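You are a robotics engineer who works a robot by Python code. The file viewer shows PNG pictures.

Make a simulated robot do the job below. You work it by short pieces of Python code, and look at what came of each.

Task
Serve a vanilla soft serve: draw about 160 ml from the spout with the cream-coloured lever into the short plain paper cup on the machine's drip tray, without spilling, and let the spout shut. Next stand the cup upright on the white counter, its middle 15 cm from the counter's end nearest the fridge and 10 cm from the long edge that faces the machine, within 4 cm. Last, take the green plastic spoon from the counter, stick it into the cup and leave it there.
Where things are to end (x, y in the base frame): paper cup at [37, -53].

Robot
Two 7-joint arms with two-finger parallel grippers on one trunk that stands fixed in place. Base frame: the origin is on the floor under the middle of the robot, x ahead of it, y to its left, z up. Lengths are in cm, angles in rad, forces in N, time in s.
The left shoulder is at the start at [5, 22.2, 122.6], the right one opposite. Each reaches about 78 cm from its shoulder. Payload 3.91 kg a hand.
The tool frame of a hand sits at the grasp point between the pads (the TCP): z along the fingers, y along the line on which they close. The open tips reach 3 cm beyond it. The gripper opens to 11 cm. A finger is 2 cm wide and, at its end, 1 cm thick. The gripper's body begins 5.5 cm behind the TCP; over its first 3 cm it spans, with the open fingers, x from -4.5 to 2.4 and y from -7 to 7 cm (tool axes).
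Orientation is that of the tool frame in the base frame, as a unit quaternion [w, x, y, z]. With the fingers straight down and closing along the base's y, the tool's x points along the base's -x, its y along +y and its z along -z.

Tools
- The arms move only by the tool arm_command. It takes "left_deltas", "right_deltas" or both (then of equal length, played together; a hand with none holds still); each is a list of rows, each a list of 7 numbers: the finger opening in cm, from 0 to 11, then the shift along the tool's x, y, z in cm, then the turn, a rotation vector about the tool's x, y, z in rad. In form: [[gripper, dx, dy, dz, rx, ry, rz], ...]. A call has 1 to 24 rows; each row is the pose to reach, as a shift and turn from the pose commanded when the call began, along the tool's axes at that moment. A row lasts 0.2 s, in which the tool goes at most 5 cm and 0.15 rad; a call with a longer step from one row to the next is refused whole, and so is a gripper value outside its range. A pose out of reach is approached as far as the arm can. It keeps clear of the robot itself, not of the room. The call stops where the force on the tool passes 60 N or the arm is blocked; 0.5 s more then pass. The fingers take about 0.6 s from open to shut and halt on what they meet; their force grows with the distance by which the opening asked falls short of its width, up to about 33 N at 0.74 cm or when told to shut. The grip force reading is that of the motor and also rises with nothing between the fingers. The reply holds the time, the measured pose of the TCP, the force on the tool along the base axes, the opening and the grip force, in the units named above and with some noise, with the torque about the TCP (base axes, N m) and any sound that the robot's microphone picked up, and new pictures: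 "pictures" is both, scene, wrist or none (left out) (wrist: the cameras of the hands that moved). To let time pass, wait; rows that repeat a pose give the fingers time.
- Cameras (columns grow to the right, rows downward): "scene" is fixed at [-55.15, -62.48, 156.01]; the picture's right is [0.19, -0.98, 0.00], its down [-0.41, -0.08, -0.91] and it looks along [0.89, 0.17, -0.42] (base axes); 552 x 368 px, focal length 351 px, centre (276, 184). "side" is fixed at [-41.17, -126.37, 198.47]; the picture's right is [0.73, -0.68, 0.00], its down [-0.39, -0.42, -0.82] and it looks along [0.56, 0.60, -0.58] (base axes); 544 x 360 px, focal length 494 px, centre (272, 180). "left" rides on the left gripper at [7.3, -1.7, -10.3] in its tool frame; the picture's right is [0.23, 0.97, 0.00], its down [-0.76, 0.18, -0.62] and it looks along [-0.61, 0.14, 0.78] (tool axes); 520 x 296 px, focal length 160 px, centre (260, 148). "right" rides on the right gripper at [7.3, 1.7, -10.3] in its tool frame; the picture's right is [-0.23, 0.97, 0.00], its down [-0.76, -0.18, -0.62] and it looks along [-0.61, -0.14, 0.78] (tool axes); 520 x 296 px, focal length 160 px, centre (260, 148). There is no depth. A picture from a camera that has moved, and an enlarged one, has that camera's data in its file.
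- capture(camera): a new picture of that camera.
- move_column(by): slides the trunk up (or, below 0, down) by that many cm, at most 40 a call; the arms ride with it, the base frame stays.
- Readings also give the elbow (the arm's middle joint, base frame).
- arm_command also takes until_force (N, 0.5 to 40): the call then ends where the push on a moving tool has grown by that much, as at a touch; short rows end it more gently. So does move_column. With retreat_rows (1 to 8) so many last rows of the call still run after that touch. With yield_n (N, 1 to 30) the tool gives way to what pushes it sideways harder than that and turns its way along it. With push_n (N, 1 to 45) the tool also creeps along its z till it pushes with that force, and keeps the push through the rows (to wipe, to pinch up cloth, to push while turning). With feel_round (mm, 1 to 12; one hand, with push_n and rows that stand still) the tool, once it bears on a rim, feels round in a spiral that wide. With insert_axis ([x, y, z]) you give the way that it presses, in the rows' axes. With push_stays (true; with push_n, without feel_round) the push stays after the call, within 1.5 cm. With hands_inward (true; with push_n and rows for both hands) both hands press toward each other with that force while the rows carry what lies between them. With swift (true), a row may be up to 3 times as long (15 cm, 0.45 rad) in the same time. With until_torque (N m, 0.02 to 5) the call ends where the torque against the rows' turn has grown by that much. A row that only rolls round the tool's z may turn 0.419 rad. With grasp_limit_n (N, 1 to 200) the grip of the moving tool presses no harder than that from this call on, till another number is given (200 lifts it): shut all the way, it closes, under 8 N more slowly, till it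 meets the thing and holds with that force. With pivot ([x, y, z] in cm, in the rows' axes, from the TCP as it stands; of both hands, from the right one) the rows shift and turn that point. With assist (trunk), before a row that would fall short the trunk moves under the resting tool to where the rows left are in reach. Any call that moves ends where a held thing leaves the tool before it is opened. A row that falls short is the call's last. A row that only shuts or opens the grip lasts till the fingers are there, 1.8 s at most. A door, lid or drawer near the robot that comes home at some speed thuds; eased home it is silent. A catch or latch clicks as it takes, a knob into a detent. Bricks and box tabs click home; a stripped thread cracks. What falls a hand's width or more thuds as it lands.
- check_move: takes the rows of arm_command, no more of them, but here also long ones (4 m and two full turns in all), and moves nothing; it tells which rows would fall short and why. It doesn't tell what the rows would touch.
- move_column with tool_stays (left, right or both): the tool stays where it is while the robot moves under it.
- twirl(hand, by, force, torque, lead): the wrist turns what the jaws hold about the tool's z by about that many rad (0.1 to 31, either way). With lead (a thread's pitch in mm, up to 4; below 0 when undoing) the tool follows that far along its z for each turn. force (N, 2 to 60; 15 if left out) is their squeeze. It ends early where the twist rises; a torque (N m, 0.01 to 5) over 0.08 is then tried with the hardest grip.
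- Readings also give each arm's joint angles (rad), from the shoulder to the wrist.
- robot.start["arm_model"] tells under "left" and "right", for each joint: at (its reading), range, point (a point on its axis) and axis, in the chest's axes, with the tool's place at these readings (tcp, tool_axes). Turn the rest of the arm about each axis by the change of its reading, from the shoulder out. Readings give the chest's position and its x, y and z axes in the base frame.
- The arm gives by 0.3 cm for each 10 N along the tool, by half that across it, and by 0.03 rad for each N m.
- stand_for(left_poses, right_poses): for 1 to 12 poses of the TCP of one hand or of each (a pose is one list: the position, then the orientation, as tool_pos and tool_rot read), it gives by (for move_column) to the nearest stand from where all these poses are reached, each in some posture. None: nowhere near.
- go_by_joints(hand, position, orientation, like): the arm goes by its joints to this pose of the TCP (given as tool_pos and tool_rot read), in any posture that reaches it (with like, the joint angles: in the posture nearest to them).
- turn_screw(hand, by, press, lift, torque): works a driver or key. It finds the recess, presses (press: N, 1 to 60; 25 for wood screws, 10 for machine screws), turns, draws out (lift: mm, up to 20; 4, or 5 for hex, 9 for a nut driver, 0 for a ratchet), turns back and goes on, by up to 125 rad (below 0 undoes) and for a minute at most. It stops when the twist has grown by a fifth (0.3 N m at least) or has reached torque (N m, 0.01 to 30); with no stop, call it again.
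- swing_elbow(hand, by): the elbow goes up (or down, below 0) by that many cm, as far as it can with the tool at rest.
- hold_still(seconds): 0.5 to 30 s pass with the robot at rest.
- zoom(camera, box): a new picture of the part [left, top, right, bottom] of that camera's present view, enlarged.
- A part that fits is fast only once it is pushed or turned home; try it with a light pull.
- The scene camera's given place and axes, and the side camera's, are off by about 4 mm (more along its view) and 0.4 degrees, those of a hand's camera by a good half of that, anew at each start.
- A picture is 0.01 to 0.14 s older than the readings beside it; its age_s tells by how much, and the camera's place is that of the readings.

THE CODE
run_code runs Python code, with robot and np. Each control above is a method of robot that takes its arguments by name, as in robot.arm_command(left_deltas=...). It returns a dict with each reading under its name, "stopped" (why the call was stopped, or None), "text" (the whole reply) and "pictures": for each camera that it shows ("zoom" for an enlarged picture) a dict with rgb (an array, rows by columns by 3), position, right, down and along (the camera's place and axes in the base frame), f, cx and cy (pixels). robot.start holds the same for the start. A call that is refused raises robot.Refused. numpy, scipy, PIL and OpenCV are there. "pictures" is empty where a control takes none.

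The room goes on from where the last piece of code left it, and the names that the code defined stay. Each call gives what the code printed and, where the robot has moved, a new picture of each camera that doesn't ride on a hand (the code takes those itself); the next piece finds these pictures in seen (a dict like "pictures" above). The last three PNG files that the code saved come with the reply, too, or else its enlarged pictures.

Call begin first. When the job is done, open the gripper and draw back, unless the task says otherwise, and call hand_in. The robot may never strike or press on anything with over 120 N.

Request:
begin()

```text
The code runs in /workdir/runs/start0.
time: 0.0
left_tool_pos: [27.41, -5.33, 138.52]
left_tool_rot: [0.0, 0.0, 1.0, 0.0]
left_wrist_force: [0.6, -0.8, -0.4]
left_ft_torque: [-0.01, 0.01, -0.01]
left_gripper_width: 11.03
left_gripper_force: 0.1
left_joint angles: [2.386, 0.003, -1.302, 1.251, -0.806, 1.984, -1.607]
left_elbow: [24.73, 20.62, 144.6]
right_tool_pos: [23.68, -24.62, 142.96]
right_tool_rot: [0.001, 0.0, 1.0, 0.001]
right_wrist_force: [0.3, 0.6, -0.1]
right_ft_torque: [-0.02, 0.0, -0.04]
right_gripper_width: 11.0
right_gripper_force: 0.2
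right_joint angles: [0.19, 2.56, 0.592, 1.606, -0.389, 2.011, -2.574]
right_elbow: [1.87, -37.68, 147.82]
trunk travel left (down, up): [-46.8, 1.4]
chest position: [-0.04, 0.03, 122.48]
chest axes: [[1.0, -0.0002, 0.0], [0.0002, 1.0, 0.0], [0.0, 0.0, 1.0]]
at 0 s; pictures: scene, side
```

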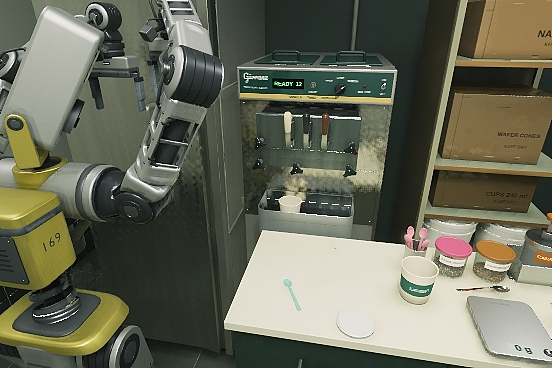

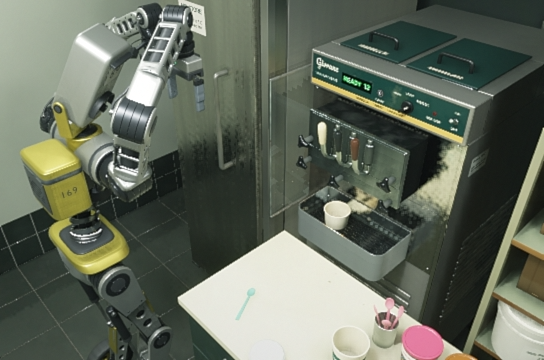

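```python
from PIL import Image
import json
print({k:(v if k!='pictures' else None) for k,v in robot.start.items() if k not in('text',)})
def save(p,name,scale=1):
    im=Image.fromarray(np.asarray(p['rgb']).astype(np.uint8))
    if scale!=1: im=im.resize((int(im.width*scale),int(im.height*scale)),Image.LANCZOS)
    im.save(name)
def Z(cam,box,name):
    r=robot.zoom(camera=cam,box=box); p=r['pictures']['zoom']; save(p,name); return p
z1=Z('scene',[235,90,375,240],'z1.png')
z2=Z('side',[285,100,425,270],'z2.png')
z3=Z('scene',[215,215,455,368],'z3.png')
print(z1['rgb'].shape,{k:v for k,v in z1.items() if k!='rgb'})
```

```text
{'stopped': None, 'time': 0.0, 'left_tool_pos': [27.41, -5.33, 138.52], 'left_tool_rot': [0.0, 0.0, 1.0, 0.0], 'left_wrist_force': [0.6, -0.8, -0.4], 'left_ft_torque': [-0.01, 0.01, -0.01], 'left_gripper_width': 11.03, 'left_gripper_force': 0.1, 'left_joint angles': [2.386, 0.003, -1.302, 1.251, -0.806, 1.984, -1.607], 'left_elbow': [24.73, 20.62, 144.6], 'right_tool_pos': [23.68, -24.62, 142.96], 'right_tool_rot': [0.001, 0.0, 1.0, 0.001], 'right_wrist_force': [0.3, 0.6, -0.1], 'right_ft_torque': [-0.02, 0.0, -0.04], 'right_gripper_width': 11.0, 'right_gripper_force': 0.2, 'right_joint angles': [0.19, 2.56, 0.592, 1.606, -0.389, 2.011, -2.574], 'right_elbow': [1.87, -37.68, 147.82], 'trunk travel left (down, up)': [-46.8, 1.4], 'chest position': [-0.04, 0.03, 122.48], 'chest axes': [[1.0, -0.0002, 0.0], [0.0002, 1.0, 0.0], [0.0, 0.0, 1.0]], 'pictures': None, 'arm_model': {'left': {'at': [2.38534, 0.00332, -1.30202, 1.25227, -0.80687, 1.98496, -1.6071], 'range': [[-1.15192, 2.96706], [-0.40143, 2.56563], [-2.56563, 2.56563], [0.03491, 2.51327], [-2.86234, 2.86234], [-2.00713, 2.00713], [-3.00197, 3.00197]], 'point': [[5.0, 15.78, 0.0], [5.0, 22.22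, 0.0], [11.13, 22.25, 6.49], [25.04, 20.39, 22.02], [26.77, 12.58, 27.0], [27.43, -5.34, 34.89], [27.43, -5.34, 29.39]], 'axis': [[0.0, -1.0, 0.0], [-0.7274, 0.0, 0.6862], [-0.6862, -0.0033, -0.7274], [0.7019, -0.2655, -0.6609], [-0.0336, 0.9146, -0.403], [0.9993, 0.0366, -0.0002], [0.0001, 0.0007, 1.0]], 'slides': [False, False, False, False, False, False, False], 'tcp': [27.43, -5.35, 15.89], 'tool_axes': [[-1.0, -0.0003, 0.0001], [-0.0003, 1.0, -0.0007], [-0.0001, -0.0007, -1.0]]}, 'right': {'at': [0.18954, 2.55987, 0.59184, 1.6064, -0.38886, 2.00992, -2.57454], 'range': [[-1.15192, 2.96706], [-0.40143, 2.56563], [-2.56563, 2.56563], [0.03491, 2.51327], [-2.86234, 2.86234], [-2.00713, 2.00713], [-3.00197, 3.00197]], 'point': [[5.0, -15.78, 0.0], [5.0, -22.22, 0.0], [3.59, -27.13, 7.33], [1.83, -37.64, 25.34], [8.6, -34.23, 30.95], [23.53, -24.73, 39.33], [23.54, -24.72, 33.83]], 'axis': [[0.0, -1.0, 0.0], [-0.9821, 0.0, -0.1884], [-0.1574, -0.5494, 0.8206], [-0.6338, 0.6934, 0.3427], [0.7624, 0.4854, 0.4279], [-0.5371, 0.8435, 0.0001], [0.0025, 0.0017, -1.0]], 'slides': [False, False, False, False, False, False, False], 'tcp': [23.57, -24.7, 20.33], 'tool_axes': [[-1.0, 0.0001, -0.0025], [0.0001, 1.0, 0.0017], [0.0025, 0.0017, -1.0]]}}}
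(368, 552, 3) {'position': array([-55.15, -62.48, 156.01]), 'right': array([ 0.1911, -0.9816,  0.    ]), 'down': array([-0.4087, -0.0796, -0.9092]), 'along': array([ 0.8924,  0.1737, -0.4164]), 'f': 860.2, 'cx': 204.9, 'cy': 230.6, 'age_s': 0.123}
at 0 s; pictures: z1.png, z2.png, z3.png
```

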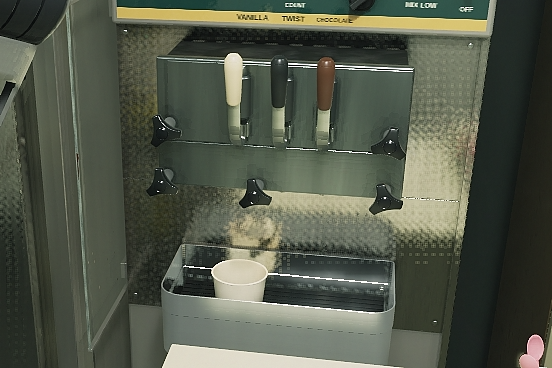

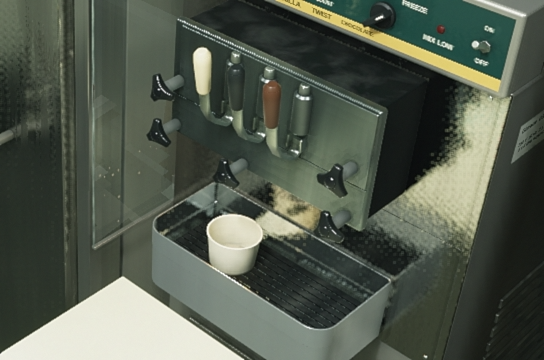

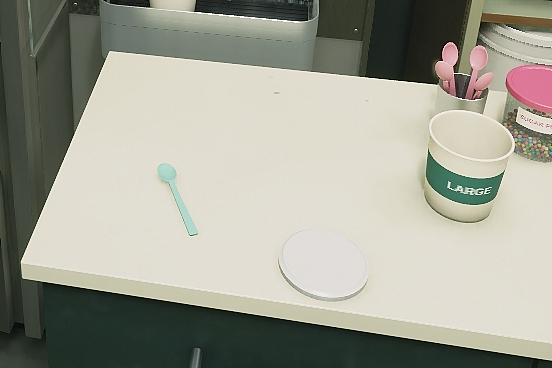

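```python
def ray(p,u,v):
    d=np.array(p['along'])+(u-p['cx'])/p['f']*np.array(p['right'])+(v-p['cy'])/p['f']*np.array(p['down'])
    return np.array(p['position'],float),d/np.linalg.norm(d)
def tri(*obs):
    A=np.zeros((3,3));b=np.zeros(3);R=[]
    for p,u,v in obs:
        o,d=ray(p,u,v);M=np.eye(3)-np.outer(d,d);A+=M;b+=M@o;R.append((o,M))
    x=np.linalg.solve(A,b)
    return x.round(2),[round(float(np.linalg.norm(M@(x-o))),2) for o,M in R]
def onz(p,u,v,z):
    o,d=ray(p,u,v);return (o+d*(z-o[2])/d[2]).round(2)
def proj(p,X):
    d=np.array(X,float)-np.array(p['position']);w=d@np.array(p['along'])
    return (round(p['cx']+p['f']*(d@np.array(p['right']))/w,1),round(p['cy']+p['f']*(d@np.array(p['down']))/w,1))
print('vanilla knob top',tri((z1,233,53),(z2,201,47)))
print('vanilla knob bottom',tri((z1,233,106),(z2,204,95)))
print('twist knob top',tri((z1,279,55),(z2,235,64)))
print('choc knob top',tri((z1,326,57),(z2,272,81)))
print('cup rim centre',tri((z1,239,272),(z2,234,231)))
print('counter corner',tri((z1,171,345),(z2,124,277)))
S=robot.start['pictures']
print('counter corner2',tri((S['scene'],224,322),(S['side'],178,298)))
print('spoon bowl',tri((z3,166,172),(S['side'],251,292)))
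print('spoon end',tri((z3,194,235),(S['side'],237,319)))
z4=Z('scene',[265,100,355,160],'z1.png')
z5=Z('side',[300,110,390,170],'z2.png')
z6=Z('scene',[255,160,345,220],'z3.png')
```

```text
vanilla knob top (array([ 53.96, -44.98, 130.55]), [0.09, 0.09])
vanilla knob bottom (array([ 55.01, -45.07, 122.95]), [0.37, 0.37])
twist knob top (array([ 53.95, -50.98, 130.51]), [0.15, 0.15])
choc knob top (array([ 54.22, -56.95, 130.43]), [0.18, 0.18])
cup rim centre (array([ 65.36, -44.7 ,  92.76]), [0.28, 0.28])
counter corner (array([ 47.42, -37.74,  89.31]), [0.36, 0.36])
counter corner2 (array([  4.49, -38.18,  89.92]), [0.34, 0.34])
spoon bowl (array([ 20.87, -50.99,  90.38]), [0.33, 0.33])
spoon end (array([ 11.89, -55.53,  90.01]), [0.21, 0.21])
at 0 s; pictures: z1.png, z2.png, z3.png
```

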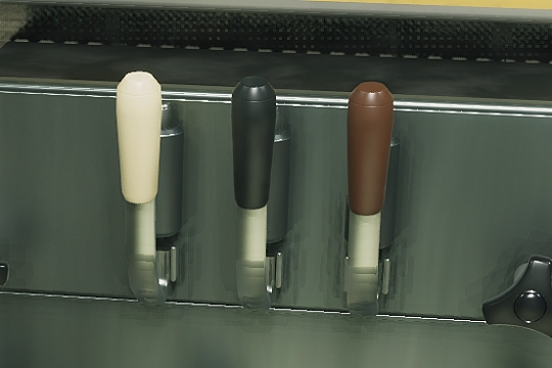

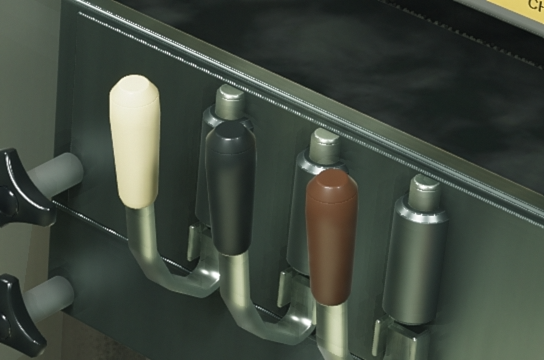

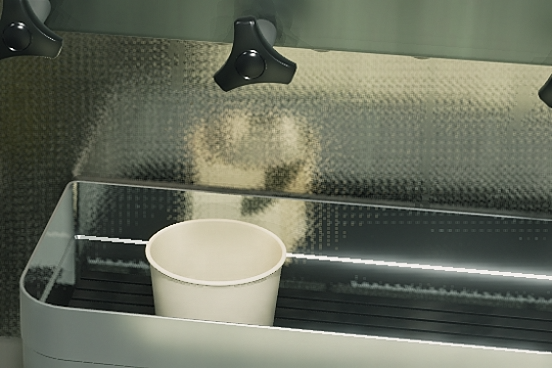

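```python
print('guard bottom front',tri((z1,91,349),(z2,92,248)))
print('lever elbow',tri((z4,145,290),(z5,150,272)))
print('lever pivot',tri((z4,168,265),(z5,205,250)))
print('tray back-left corner',tri((z1,182,244),(z2,212,183)))
def C(cam,name=None,scale=2):
    p=robot.capture(camera=cam)['pictures'][cam]
    save(p,name or cam+'.png',scale); return p
pl=C('left');pr=C('right')
z7=Z('side',[290,170,420,290],'z3.png')
```

```text
guard bottom front (array([ 53.88, -23.29,  82.84]), [0.36, 0.36])
lever elbow (array([ 56.48, -45.03, 118.06]), [0.13, 0.13])
lever pivot (array([ 59.64, -45.86, 118.48]), [0.06, 0.06])
tray back-left corner (array([ 71.8 , -34.06,  93.62]), [0.39, 0.39])
at 0 s; pictures: left.png, right.png, z3.png
```

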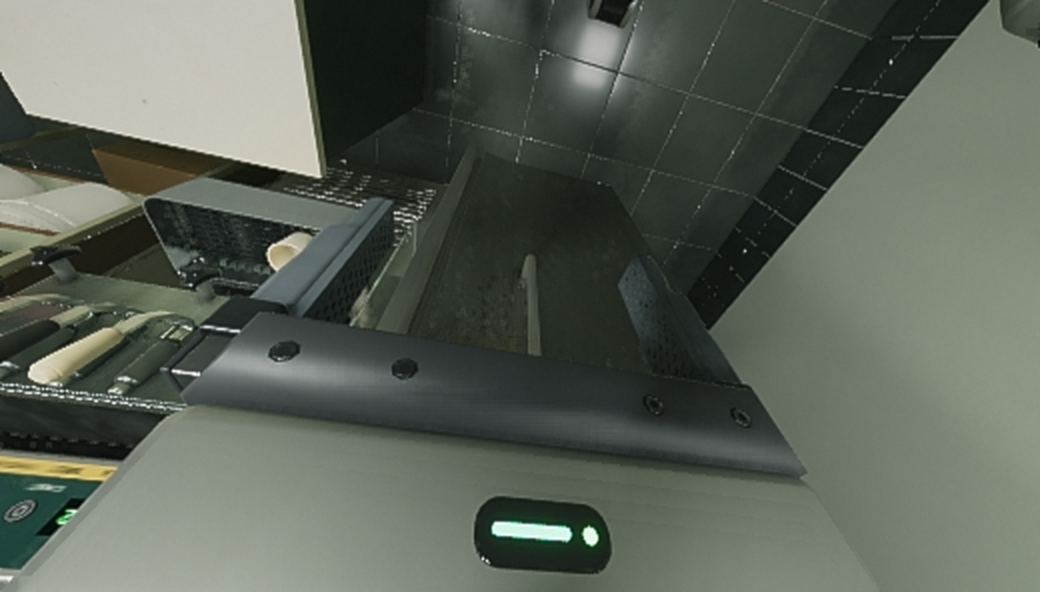

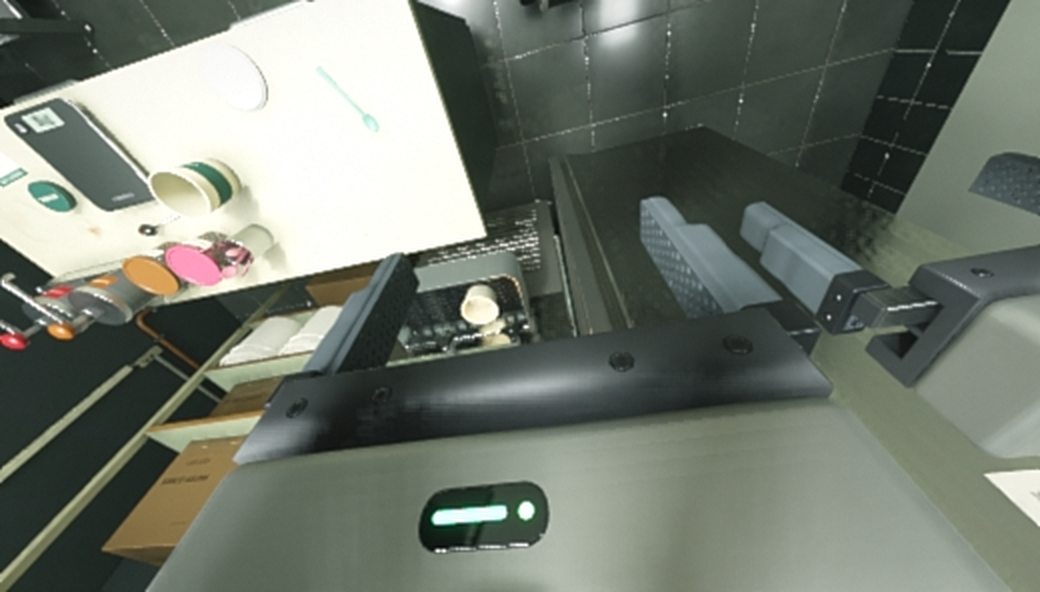

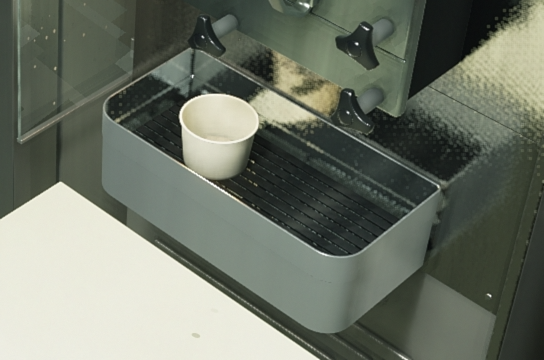

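```python
from scipy.spatial.transform import Rotation as Ro, Slerp
from scipy.optimize import least_squares
st=dict(robot.start)
def upd(r):
    for k,v in r.items():
        if k not in('pictures',): st[k]=v
    return r
def q2R(q): return Ro.from_quat([q[1],q[2],q[3],q[0]]).as_matrix()
def R2q(R):
    q=Ro.from_matrix(R).as_quat(); return [float(q[3]),float(q[0]),float(q[1]),float(q[2])]
def pose(h): return np.array(st[h+'_tool_pos'],float),q2R(st[h+'_tool_rot'])
def mkR(z,x):
    z=np.array(z,float);z/=np.linalg.norm(z);x=np.array(x,float);x-=z*(x@z);x/=np.linalg.norm(x)
    return np.stack([x,np.cross(z,x),z],1)
AM=robot.start['arm_model']
def fk(h,q,chest=None):
    m=AM[h];c=np.array(st['chest position']) if chest is None else np.array(chest)
    R=np.eye(3);t=np.zeros(3);pts=[]
    for i in range(7):
        p=np.array(m['point'][i]);a=np.array(m['axis'][i]);a=a/np.linalg.norm(a)
        pts.append(R@p+t+c)
        Ri=Ro.from_rotvec(a*(q[i]-m['at'][i])).as_matrix()
        t=R@(p-Ri@p)+t;R=R@Ri
    return R@np.array(m['tcp'])+t+c,R@np.array(m['tool_axes']).T,pts
def ik(h,P,R,chest=None,n=25,seed=0):
    rg=np.array(AM[h]['range']);rs=np.random.RandomState(seed);out=[]
    for k in range(n):
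        q0=rg[:,0]+(rg[:,1]-rg[:,0])*rs.uniform(.15,.85,7)
        def f(q):
            p,Rr,_=fk(h,q,chest);return np.r_[(p-P)/10,Ro.from_matrix(Rr@R.T).as_rotvec()]
        s=least_squares(f,q0,bounds=(rg[:,0],rg[:,1]),max_nfev=60)
        if s.cost<1e-5:
            mg=np.min(np.minimum(s.x-rg[:,0],rg[:,1]-s.x));out.append((round(mg,2),s.x.round(2).tolist(),fk(h,s.x,chest)[2][3].round(0).tolist()))
    return sorted(out,reverse=True)
def show(h=None):
    for hh in ([h] if h else ['left','right']):
        p,R=pose(hh)
        print(hh,'t',st['time'],'p',p,'z',R[:,2].round(3),'x',R[:,0].round(3),'F',st[hh+'_wrist_force'],'T',st[hh+'_ft_torque'],'w',st[hh+'_gripper_width'],'gf',st[hh+'_gripper_force'],'elb',st[hh+'_elbow'],'q',st[hh+'_joint angles'],'chest',st['chest position'][2],'stop',st.get('stopped'))
grip={'left':11,'right':11}
def rows_to(h,wps,g=None,step=3.0,astep=0.12,start=None):
    p0,R0=start if start is not None else pose(h)
    g=grip[h] if g is None else g
    rows=[];pa,Ra=p0,R0
    for P,R in wps:
        P=np.array(P,float);R=Ra if R is None else R
        rv=Ro.from_matrix(Ra.T@R).as_rotvec()
        n=max(1,int(np.ceil(max(np.linalg.norm(P-pa)/step,np.linalg.norm(rv)/astep))))
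        for i in range(1,n+1):
            s=i/n;p=pa+(P-pa)*s;Ri=Ra@Ro.from_rotvec(rv*s).as_matrix()
            rows.append([float(g)]+[float(v) for v in R0.T@(p-p0)]+[float(v) for v in Ro.from_matrix(R0.T@Ri).as_rotvec()])
        pa,Ra=P,R
    return rows
def go(h,P,R=None,g=None,step=3.0,astep=0.12,quiet=False,**kw):
    if g is not None: grip[h]=g
    if R is None: R=pose(h)[1]
    for it in range(8):
        rows=rows_to(h,[(P,R)],step=step,astep=astep)
        r=upd(robot.arm_command(**{h+'_deltas':rows[:24]},**kw))
        if r['stopped'] or len(rows)<=24: break
    if not quiet: show(h)
    if 'sound' in r['text'] or r['stopped']: print(r['text'])
    return r
Rtop=mkR([1,0,0],[0,0,1]);Rbot=mkR([1,0,0],[0,0,-1])
for nm,P,R in [('bot',[42,-45,112],Rbot),('top',[42,-45,112],Rtop),('lever top',[54,-45,127],Rtop),('lever bot',[54,-45,127],Rbot)]:
    print(nm)
    for s in ik('right',np.array(P,float),R,n=14)[:6]: print('  ',s)
```

```text
bot
   (np.float64(0.34), [1.19, 1.89, -1.68, 2.17, 2.03, 0.55, -0.56], [-2.0, -51.0, 125.0])
   (np.float64(0.34), [0.97, 1.89, -1.51, 2.17, -1.13, -0.61, 2.64], [-1.0, -51.0, 127.0])
   (np.float64(0.34), [0.67, 1.9, -1.28, 2.17, 2.01, 0.7, -0.44], [0.0, -51.0, 129.0])
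   (np.float64(0.34), [0.08, 0.15, 0.88, 2.17, 1.08, -1.08, -0.67], [9.0, -28.0, 93.0])
   (np.float64(0.34), [-0.56, 0.76, 0.68, 2.17, 0.95, -0.32, 0.02], [-5.0, -44.0, 104.0])
   (np.float64(0.34), [-0.73, 0.9, 0.71, 2.17, 0.48, -0.19, 0.6], [-6.0, -46.0, 108.0])
top
   (np.float64(0.34), [0.24, 1.98, -0.98, 2.17, -1.12, -0.86, -0.33], [4.0, -50.0, 133.0])
   (np.float64(0.34), [0.1, 2.02, -0.89, 2.17, -1.11, -0.93, -0.29], [5.0, -50.0, 134.0])
   (np.float64(0.34), [-0.16, 0.37, 0.76, 2.17, -2.01, 0.79, -0.49], [2.0, -34.0, 95.0])
   (np.float64(0.34), [-0.73, 0.9, 0.71, 2.17, 0.49, -0.19, -2.55], [-6.0, -46.0, 108.0])
   (np.float64(0.25), [-0.9, 1.01, 0.77, 2.17, -0.28, -0.17, -1.69], [-6.0, -48.0, 112.0])
   (np.float64(0.21), [-0.67, 0.85, 0.7, 2.17, 0.7, -0.22, -2.79], [-5.0, -45.0, 107.0])
lever top
   (np.float64(0.64), [0.39, 1.52, -0.2, 1.87, 0.55, -0.37, -2.14], [8.0, -52.0, 121.0])
   (np.float64(0.64), [0.34, 1.5, -0.13, 1.87, 0.58, -0.38, -2.19], [8.0, -52.0, 121.0])
   (np.float64(0.64), [0.29, 1.45, -0.06, 1.87, 0.63, -0.41, -2.28], [8.0, -52.0, 120.0])
   (np.float64(0.64), [-0.01, 1.9, -0.09, 1.87, -0.34, -0.32, -0.91], [7.0, -50.0, 132.0])
   (np.float64(0.57), [0.4, 0.97, 0.22, 1.87, -2.29, 0.76, 0.19], [13.0, -47.0, 108.0])
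   (np.float64(0.55), [0.48, 0.79, 0.3, 1.87, -2.31, 0.9, 0.01], [16.0, -44.0, 105.0])
lever bot
   (np.float64(0.64), [0.61, 0.53, 0.44, 1.87, 0.75, -1.11, -0.23], [21.0, -38.0, 103.0])
   (np.float64(0.64), [0.39, 1.01, 0.2, 1.87, 0.85, -0.73, 0.23], [13.0, -48.0, 109.0])
   (np.float64(0.64), [0.36, 1.09, 0.16, 1.87, 0.84, -0.67, 0.31], [12.0, -49.0, 111.0])
   (np.float64(0.64), [0.35, 1.13, 0.15, 1.87, 0.83, -0.64, 0.35], [11.0, -49.0, 111.0])
   (np.float64(0.58), [0.84, 0.18, 0.68, 1.87, 0.56, -1.37, -0.58], [28.0, -29.0, 104.0])
   (np.float64(0.04), [1.95, -0.24, 1.8, 1.87, 2.83, 1.55, 1.34], [32.0, -17.0, 133.0])
at 0 s; pictures: none, as the robot has not moved
```

```python
wps=[([30,-42,135],mkR([1,0,-1],[-1,0,-1])),([40,-46,114],Rbot)]
rows=rows_to('right',wps)
print(len(rows));print(robot.check_move(right_deltas=rows)['text'])
```

```text
15
every row is in reach
at 0 s; pictures: scene, side
```

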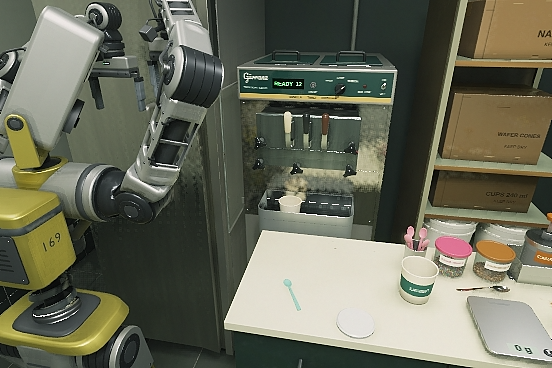

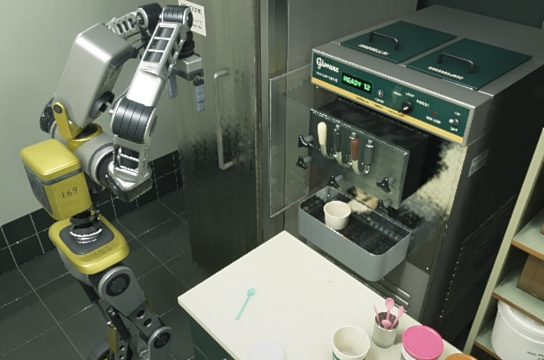

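```python
r=upd(robot.arm_command(right_deltas=rows));show('right');pr1=C('right')
```

```text
right t 3.7 p [ 39.72 -46.07 113.95] z [ 1.    -0.001  0.003] x [ 0.003 -0.001 -1.   ] F [0.0, -0.4, -0.1] T [0.0, -0.01, -0.01] w 11.0 gf 0.0 elb [-7.51, -44.85, 108.12] q [-0.77, 0.817, 0.845, 2.21, -2.15, 0.241, -3.032] chest 122.72 stop None
at 4 s; pictures: scene, side, right.png
```

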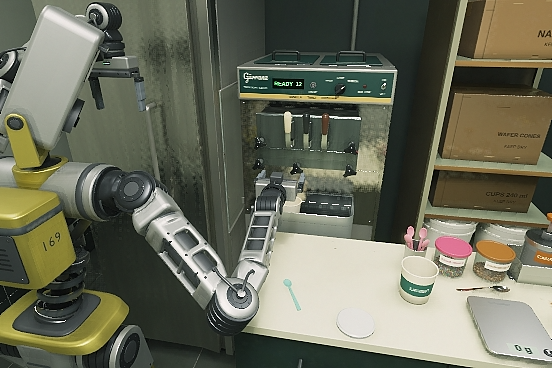

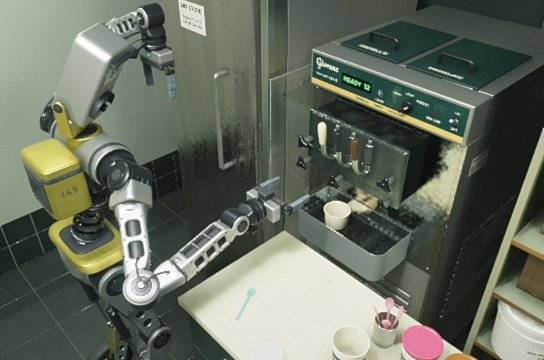

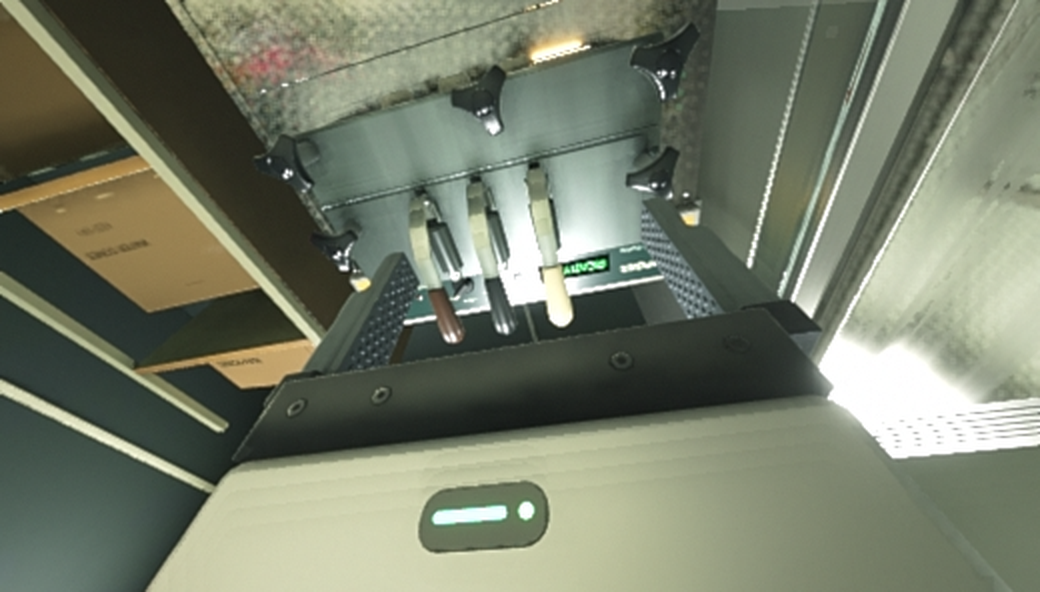

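```python
def Zr(cam,box,name,rot=False,scale=2):
    p=robot.zoom(camera=cam,box=box)['pictures']['zoom']; save(p,name,scale); return p
a1=Zr('right',[180,0,330,85],'z1.png')
a2=Zr('right',[180,70,350,175],'z2.png')
print({k:v for k,v in a1.items() if k!='rgb'},a1['rgb'].shape)
```

```text
{'position': array([ 29.49, -44.35, 106.55]), 'right': array([1.000e-04, 9.738e-01, 2.274e-01]), 'down': array([-0.6234, -0.1778,  0.7615]), 'along': array([ 0.782 , -0.1419,  0.607 ]), 'f': 554.0, 'cx': 277.3, 'cy': 513.1, 'age_s': 0.117} (296, 520, 3)
at 4 s; pictures: z1.png, z2.png
```

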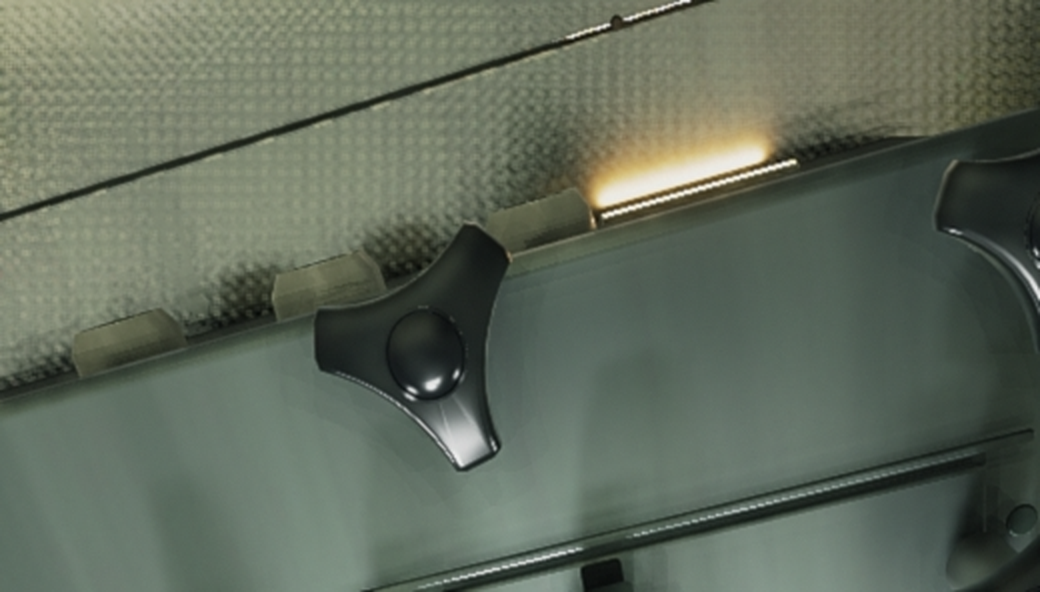

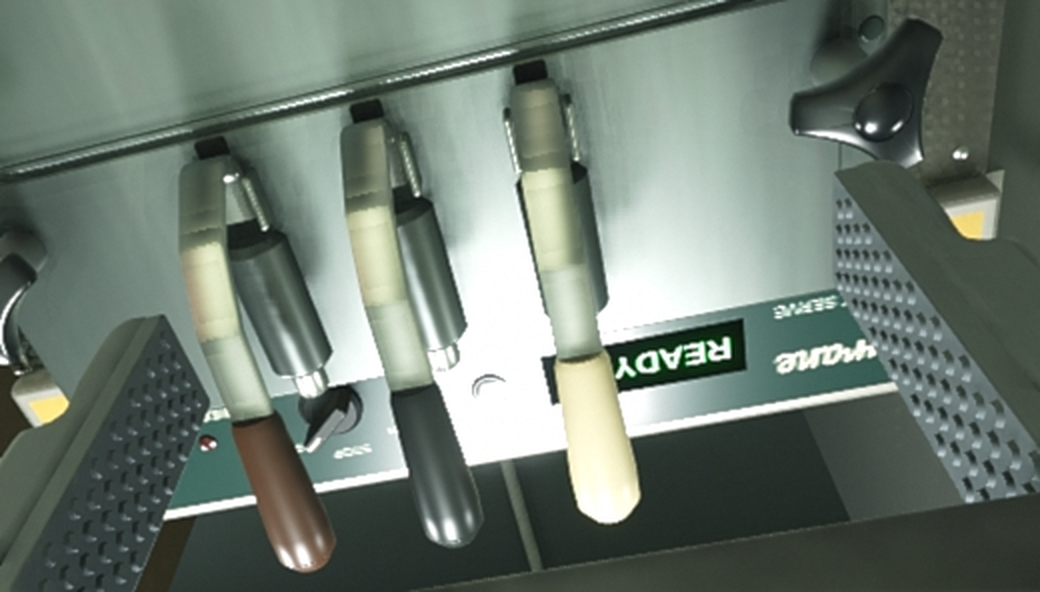

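```python
def onax(p,u,v,ax,val):
    o,d=ray(p,u,v);return (o+d*(val-o[ax])/d[ax]).round(2)
for x in (62,64,66,68):
    print(x,[onax(a1,u/2,v/2,0,x) for u,v in [(535,203),(322,264),(122,322)]])
print('knob top',tri((z1,233,53),(z2,201,47),(a2,610/2,520/2)))
print('knob bottom',tri((z4,139,200),(z5,137,204),(a2,580/2,360/2)))
go('right',[44,-52,109],mkR([1,0.15,-0.2],[0,0,-1]))
pr2=C('right')
a3=Zr('right',[170,10,370,124],'z1.png')
```

```text
62 [array([ 62.  , -45.06, 107.52]), array([ 62.  , -50.36, 107.5 ]), array([ 62.  , -55.64, 107.49])]
64 [array([ 64.  , -45.1 , 107.58]), array([ 64.  , -50.73, 107.56]), array([ 64.  , -56.33, 107.55])]
66 [array([ 66.  , -45.14, 107.64]), array([ 66.  , -51.1 , 107.62]), array([ 66.  , -57.03, 107.61])]
68 [array([ 68.  , -45.19, 107.7 ]), array([ 68.  , -51.47, 107.68]), array([ 68.  , -57.72, 107.67])]
knob top (array([ 54.02, -45.11, 130.5 ]), [0.21, 0.11, 0.28])
knob bottom (array([ 54.6 , -45.23, 123.38]), [0.32, 0.29, 0.05])
right t 5.0 p [ 42.37 -49.2  111.02] z [ 0.992  0.079 -0.096] x [-0.096 -0.009 -0.995] F [0.2, -0.1, 0.6] T [0.02, 0.01, -0.02] w 11.0 gf 0.1 elb [-4.78, -49.84, 117.26] q [-1.166, 1.126, 0.981, 1.984, -2.751, -0.056, -2.217] chest 122.66 stop None
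at 5 s; pictures: scene, side, right.png, z1.png
```

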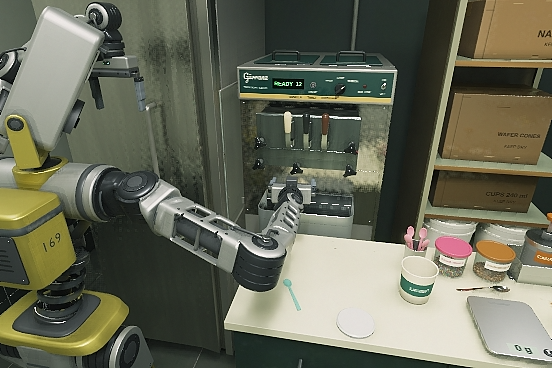

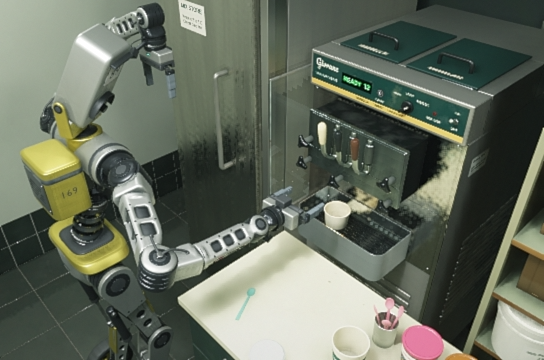

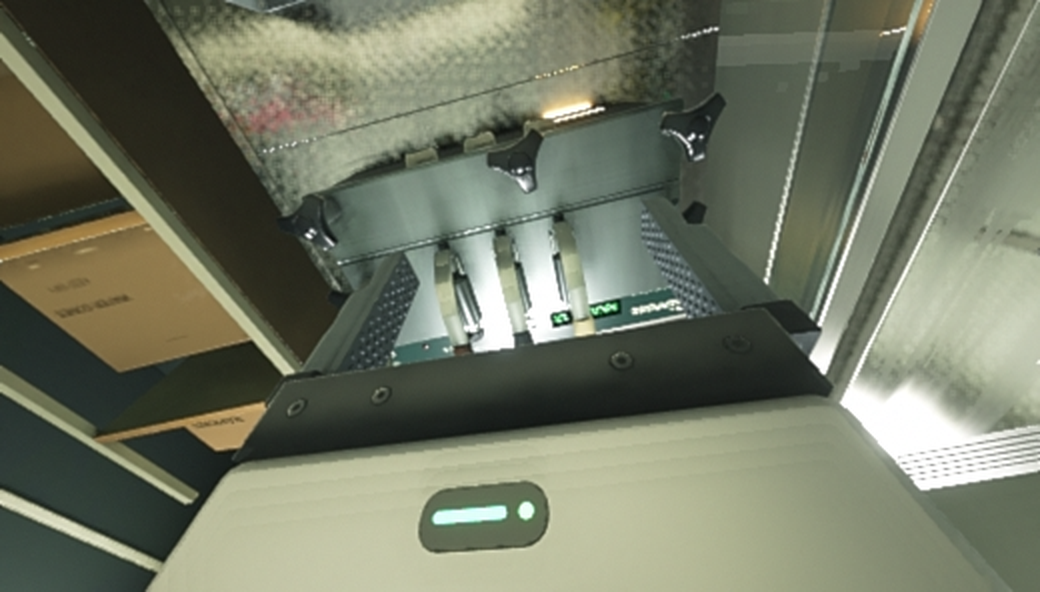

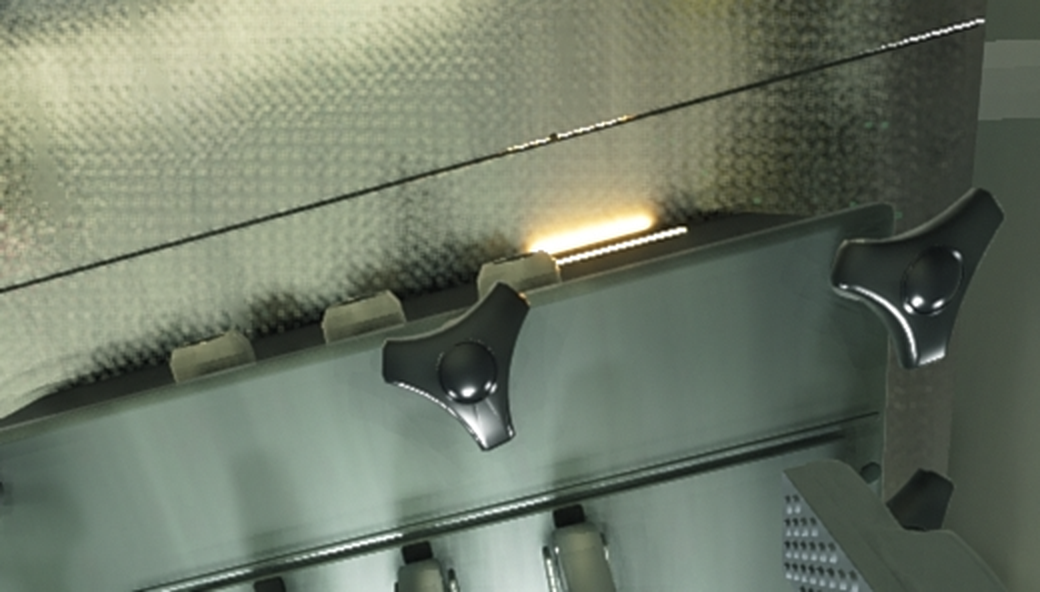

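```python
print('spouts',tri((a1,535/2,203/2),(a3,515/2,258/2)),tri((a1,322/2,264/2),(a3,361/2,299/2)),tri((a1,122/2,322/2),(a3,209/2,341/2)))
print('star mid',tri((a1,426/2,355/2),(a3,467/2,372/2),(z1,255,194),(z2,226,174)))
def pitchR(deg,yaw=0):
    a=np.radians(deg);y=np.radians(yaw)
    return mkR([np.cos(a)*np.cos(y),np.cos(a)*np.sin(y),-np.sin(a)],[np.sin(a)*np.cos(y),np.sin(a)*np.sin(y),np.cos(a)])
go('right',[42,-47,122],Rbot)
for nm,P,R in [('pre',[42,-46,122],pitchR(20)),('lever',[54,-45,127],pitchR(20)),('lever2',[49,-45,121],pitchR(-20)),('cup',[65.4,-45,91],pitchR(30)),('put',[37,-53,94.5],pitchR(30))]:
    print(nm)
    for s in ik('right',np.array(P,float),R,n=14)[:7]: print('  ',s)
```

```text
spouts (array([ 67.08, -45.11, 107.55]), [0.13, 0.13]) (array([ 66.42, -51.12, 107.51]), [0.13, 0.13]) (array([ 66.9 , -57.29, 107.56]), [0.09, 0.09])
star mid (array([ 57.91, -47.92, 109.4 ]), [0.08, 0.08, 0.28, 0.28])
right t 5.7 p [ 42.5  -48.67 112.82] z [ 0.995  0.068 -0.078] x [-0.078 -0.005 -0.997] F [-0.3, 0.1, 0.0] T [-0.01, -0.06, -0.01] w 11.0 gf 0.0 elb [-5.11, -49.61, 117.05] q [-1.171, 1.117, 1.028, 2.026, -2.737, -0.01, -2.21] chest 122.67 stop None
pre
   (np.float64(0.35), [0.78, 2.12, -0.86, 2.17, -2.03, 0.21, 0.82], [-4.0, -48.0, 134.0])
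   (np.float64(0.35), [0.22, 0.76, 0.74, 2.17, -2.13, 1.48, -0.02], [11.0, -44.0, 103.0])
   (np.float64(0.35), [-0.14, 0.99, 0.83, 2.17, -2.01, 1.19, 0.15], [4.0, -48.0, 108.0])
   (np.float64(0.35), [-0.38, 1.09, 0.96, 2.17, -1.96, 1.04, 0.22], [2.0, -50.0, 111.0])
   (np.float64(0.31), [2.36, -0.1, 1.93, 2.17, -0.99, -1.51, 0.97], [27.0, -21.0, 143.0])
   (np.float64(0.3), [0.53, 2.26, -0.76, 2.17, -0.19, -0.08, -0.9], [-3.0, -46.0, 139.0])
   (np.float64(0.26), [0.47, 2.3, -0.75, 2.17, -0.71, -0.11, -0.35], [-2.0, -45.0, 140.0])
lever
   (np.float64(0.73), [1.06, 1.41, -0.63, 1.78, -1.97, 0.85, 0.4], [11.0, -52.0, 121.0])
   (np.float64(0.73), [1.04, 1.41, -0.61, 1.78, -1.98, 0.86, 0.4], [11.0, -52.0, 121.0])
   (np.float64(0.73), [0.87, 1.35, -0.39, 1.78, -2.01, 0.92, 0.36], [12.0, -51.0, 120.0])
   (np.float64(0.73), [0.75, 1.23, -0.16, 1.78, -2.07, 1.03, 0.29], [13.0, -50.0, 117.0])
   (np.float64(0.73), [-0.38, 1.73, 0.62, 1.78, -1.88, 0.62, 0.53], [9.0, -52.0, 127.0])
   (np.float64(0.48), [0.79, 0.72, 0.25, 1.78, -2.38, 1.46, -0.05], [22.0, -42.0, 108.0])
   (np.float64(0.48), [-0.09, 1.88, 0.2, 1.78, 1.32, -0.46, -2.52], [8.0, -51.0, 132.0])
lever2
   (np.float64(0.54), [1.18, 1.66, -1.48, 1.98, -1.18, -0.72, -0.49], [5.0, -52.0, 123.0])
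   (np.float64(0.54), [0.22, 0.33, 0.62, 1.98, -1.95, 0.62, -0.71], [13.0, -33.0, 96.0])
   (np.float64(0.54), [0.15, 1.75, -0.57, 1.98, -1.14, -0.87, -0.41], [6.0, -52.0, 127.0])
   (np.float64(0.54), [-0.04, 0.71, 0.44, 1.98, -2.12, 0.21, -0.21], [6.0, -42.0, 101.0])
   (np.float64(0.54), [-0.3, 1.1, 0.36, 1.98, -1.09, -0.26, -0.94], [3.0, -49.0, 110.0])
   (np.float64(0.54), [-0.45, 1.25, 0.39, 1.98, -1.19, -0.41, -0.73], [3.0, -51.0, 114.0])
   (np.float64(0.31), [-0.11, 0.83, 0.4, 1.98, 0.46, -0.11, -2.69], [5.0, -45.0, 103.0])
cup
   (np.float64(0.83), [1.05, 0.89, -1.46, 0.93, -2.03, 0.1, 0.39], [23.0, -44.0, 113.0])
   (np.float64(0.79), [0.68, 0.72, -0.56, 0.93, -2.07, 0.39, -0.21], [21.0, -41.0, 106.0])
   (np.float64(0.7), [0.62, 0.63, -0.31, 0.93, -2.16, 0.48, -0.34], [21.0, -39.0, 104.0])
   (np.float64(0.62), [0.6, 0.55, -0.13, 0.93, -2.24, 0.55, -0.45], [21.0, -38.0, 103.0])
   (np.float64(0.6), [0.6, 0.53, -0.09, 0.93, -2.26, 0.57, -0.47], [21.0, -37.0, 102.0])
   (np.float64(0.53), [0.74, 0.13, 0.76, 0.93, 0.41, -0.83, 2.14], [26.0, -28.0, 102.0])
   (np.float64(0.53), [0.6, 0.45, 0.06, 0.93, -2.33, 0.62, -0.56], [22.0, -36.0, 102.0])
put
   (np.float64(0.69), [0.48, 1.8, -1.4, 1.82, -1.47, -0.4, -0.07], [3.0, -52.0, 127.0])
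   (np.float64(0.69), [0.25, 1.81, -1.22, 1.82, -1.44, -0.46, -0.05], [4.0, -52.0, 128.0])
   (np.float64(0.61), [0.01, 0.2, 1.04, 1.82, 0.95, -1.35, 2.24], [6.0, -30.0, 94.0])
   (np.float64(0.61), [-0.45, 1.96, -0.76, 1.82, -1.32, -0.71, 0.03], [11.0, -50.0, 131.0])
   (np.float64(0.17), [-0.98, 1.01, 0.65, 1.82, 1.56, -0.25, 2.7], [-6.0, -48.0, 113.0])
   (np.float64(0.01), [-0.82, 2.16, -0.65, 1.82, 1.95, 0.98, -2.99], [17.0, -48.0, 132.0])
   (np.float64(0.01), [-1.14, 1.11, 0.69, 1.82, -1.45, 0.12, -0.48], [-5.0, -50.0, 116.0])
at 6 s; pictures: scene, side
```

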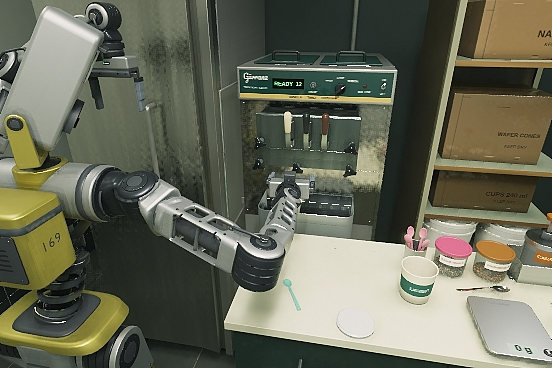

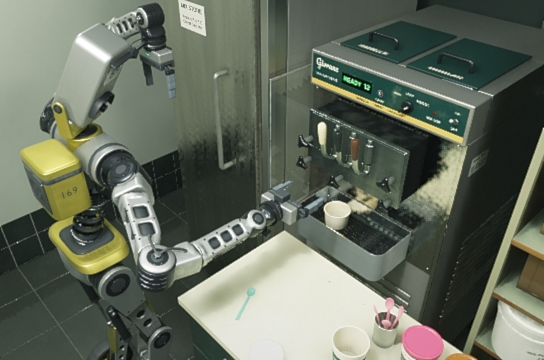

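```python
print(st['text'])
print(robot.check_move(right_deltas=rows_to('right',[([42,-47,122],Rbot)]))['text'])
```

```text
time: 5.7
left_tool_pos: [27.41, -5.35, 138.51]
left_tool_rot: [0.0, 0.0, 1.0, 0.0]
left_wrist_force: [-0.5, -0.6, 0.5]
left_ft_torque: [-0.01, 0.02, -0.01]
left_gripper_width: 11.03
left_gripper_force: 0.2
left_joint angles: [2.388, 0.003, -1.306, 1.25, -0.805, 1.984, -1.609]
left_elbow: [25.09, 20.4, 144.94]
right_tool_pos: [42.5, -48.67, 112.82]
right_tool_rot: [0.679, -0.025, 0.734, 0.023]
right_wrist_force: [-0.3, 0.1, 0.0]
right_ft_torque: [-0.01, -0.06, -0.01]
right_gripper_width: 11.0
right_gripper_force: 0.0
right_joint angles: [-1.171, 1.117, 1.028, 2.026, -2.737, -0.01, -2.21]
right_elbow: [-5.11, -49.61, 117.05]
right hand out of reach, approached as far as the arm can: row 1 (row 1: joint 1, 5 at its end (1 is at the shoulder); short by 1.0 cm and 0.0 rad)
right joints allow a turn about the tool's z of: [6.283, -0.873]
trunk travel left (down, up): [-46.8, 1.4]
chest position: [0.02, -0.11, 122.67]
chest axes: [[1.0, 0.0, -0.0001], [0.0, 1.0, 0.0002], [0.0001, -0.0002, 1.0]]
every row is in reach
at 6 s; pictures: scene, side
```

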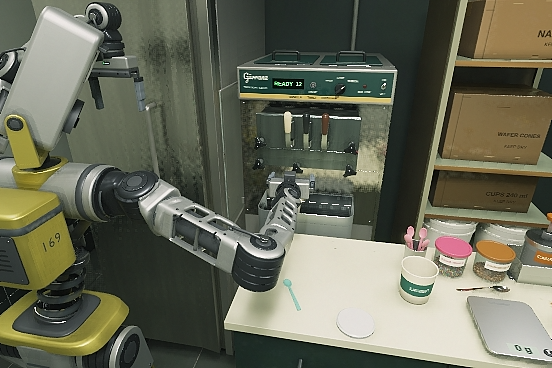

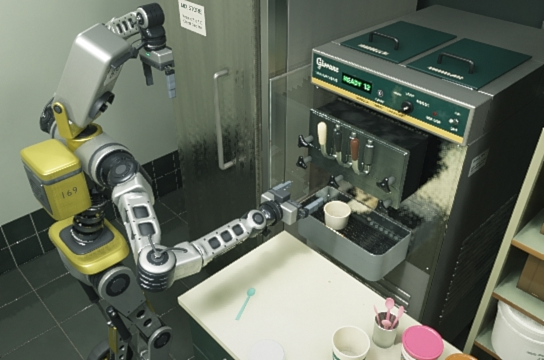

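```python
def go(h,P,R=None,g=None,step=3.0,astep=0.12,quiet=False,**kw):
    if g is not None: grip[h]=g
    if R is None: R=pose(h)[1]
    for it in range(8):
        rows=rows_to(h,[(P,R)],step=step,astep=astep)
        r=upd(robot.arm_command(**{h+'_deltas':rows[:24]},**kw))
        if r['stopped'] or len(rows)<=24 or 'out of reach' in r['text']: break
    if not quiet: show(h)
    extra(r)
    return r
def extra(r):
    for l in r['text'].split('\n'):
        if not l.startswith(('time','left_','right_','trunk travel','chest ')): print('  >',l)
def iknear(h,P,R,like,chest=None):
    rg=np.array(AM[h]['range']);like=np.clip(np.array(like,float),rg[:,0]+1e-3,rg[:,1]-1e-3)
    def f(q):
        p,Rr,_=fk(h,q,chest);return np.r_[(p-P)/10,Ro.from_matrix(Rr@R.T).as_rotvec(),0.01*(q-like)]
    s=least_squares(f,like,bounds=(rg[:,0],rg[:,1]));return s.x,np.linalg.norm(s.fun[:6])
def preview(h,q1):
    q0=np.array(st[h+'_joint angles'])
    for s in np.linspace(0,1,9):
        p,R,pts=fk(h,q0+(q1-q0)*s);print(round(s,2),'tcp',p.round(0),'z',R[:,2].round(2),'elb',pts[3].round(0),'wr',pts[5].round(0))
P=np.array([42,-47,118.]);R=pitchR(20)
q1,e=iknear('right',P,R,[-0.14,1.1,0.6,2.1,-2.0,1.0,0.15]);print(q1.round(2),e)
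preview('right',q1)
```

```text
[-0.26  0.92  0.84  2.15 -2.02  1.08  0.07] 2.9773466768900744e-05
0.0 tcp [ 42. -49. 113.] z [ 0.99  0.07 -0.08] elb [ -5. -50. 117.] wr [ 24. -50. 114.]
0.12 tcp [ 43. -51. 114.] z [ 1.   -0.04 -0.07] elb [ -5. -50. 116.] wr [ 24. -50. 116.]
0.25 tcp [ 43. -52. 115.] z [ 0.99 -0.12 -0.08] elb [ -5. -49. 114.] wr [ 24. -50. 117.]
0.38 tcp [ 43. -52. 116.] z [ 0.98 -0.17 -0.11] elb [ -4. -49. 113.] wr [ 24. -49. 118.]
0.5 tcp [ 43. -52. 116.] z [ 0.97 -0.19 -0.16] elb [ -3. -48. 111.] wr [ 24. -49. 119.]
0.62 tcp [ 43. -52. 117.] z [ 0.96 -0.18 -0.2 ] elb [ -2. -48. 110.] wr [ 24. -48. 121.]
0.75 tcp [ 42. -51. 117.] z [ 0.96 -0.15 -0.26] elb [ -1. -48. 108.] wr [ 24. -48. 122.]
0.88 tcp [ 42. -49. 117.] z [ 0.95 -0.08 -0.3 ] elb [  0. -47. 107.] wr [ 24. -48. 123.]
1.0 tcp [ 42. -47. 118.] z [ 0.94 -0.   -0.34] elb [  2. -47. 106.] wr [ 24. -47. 124.]
at 6 s; pictures: none, as the robot has not moved
```

```python
r=upd(robot.go_by_joints(hand='right',position=P.tolist(),orientation=R2q(R),like=q1.tolist()));show('right');extra(r)
b0=C('right')
print(proj(b0,[65.4,-44.7,92.8]))
u,v=proj(b0,[65.4,-45,90]);b1=Zr('right',[u-80,v-45,u+80,v+46],'z1.png')
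```

```text
right t 9.1 p [ 42.07 -46.98 118.06] z [ 0.94   0.004 -0.341] x [0.341 0.002 0.94 ] F [-0.8, 0.4, -0.4] T [-0.01, -0.02, -0.01] w 11.0 gf 0.0 elb [-3.63, -50.46, 117.81] q [-1.073, 1.159, 1.285, 2.15, -1.937, 0.627, 0.307] chest 122.85 stop None
(np.float64(264.6), np.float64(122.7))
at 9 s; pictures: scene, side, right.png, z1.png
```

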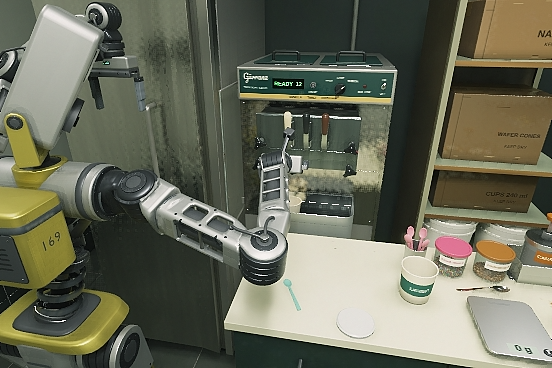

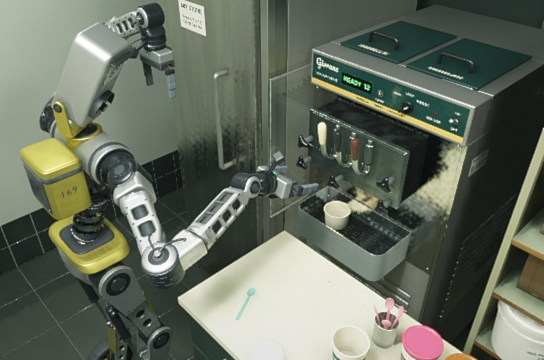

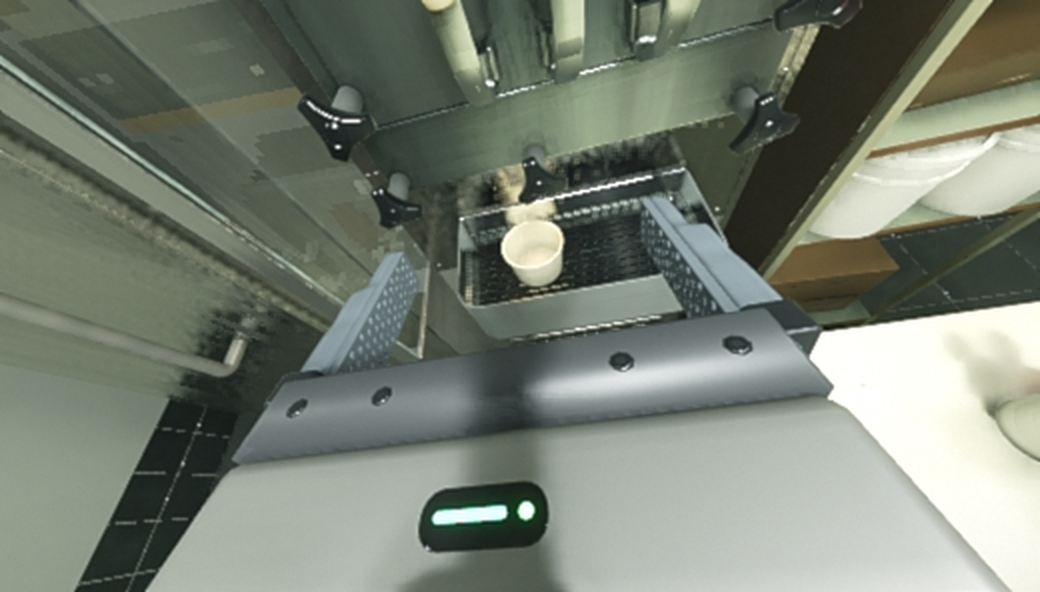

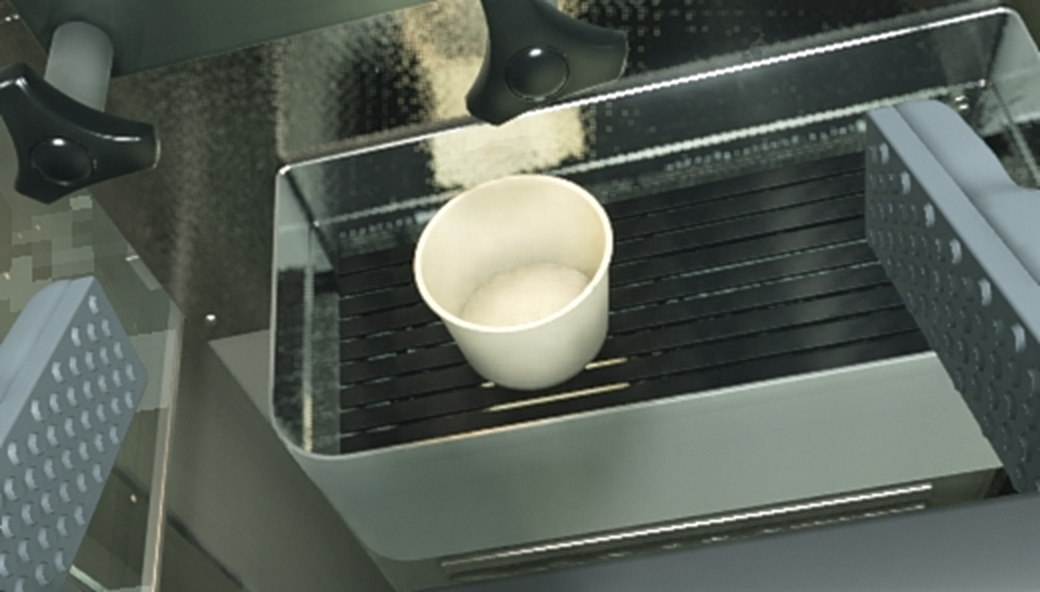

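```python
go('right',[51,-45,103],pitchR(20))
b2=C('right')
u,v=proj(b2,[65.4,-45,90]);b3=Zr('right',[u-60,v-34,u+60,v+34],'z1.png')
u,v=proj(S['side'],[65.4,-45,91]);s1=Zr('side',[u-45,v-30,u+45,v+30],'z2.png')
```

```text
right t 10.8 p [ 50.89 -45.23 103.16] z [ 0.94  -0.004 -0.341] x [0.341 0.001 0.94 ] F [-0.5, -0.3, 0.9] T [0.01, -0.01, 0.01] w 11.0 gf 0.0 elb [4.53, -49.85, 110.68] q [-0.215, 1.175, 0.091, 1.854, -2.571, 0.398, 0.632] chest 122.49 stop None
  > right joints allow a turn about the tool's z of: [4.189, -4.014]
at 11 s; pictures: scene, side, right.png, z1.png, z2.png
```

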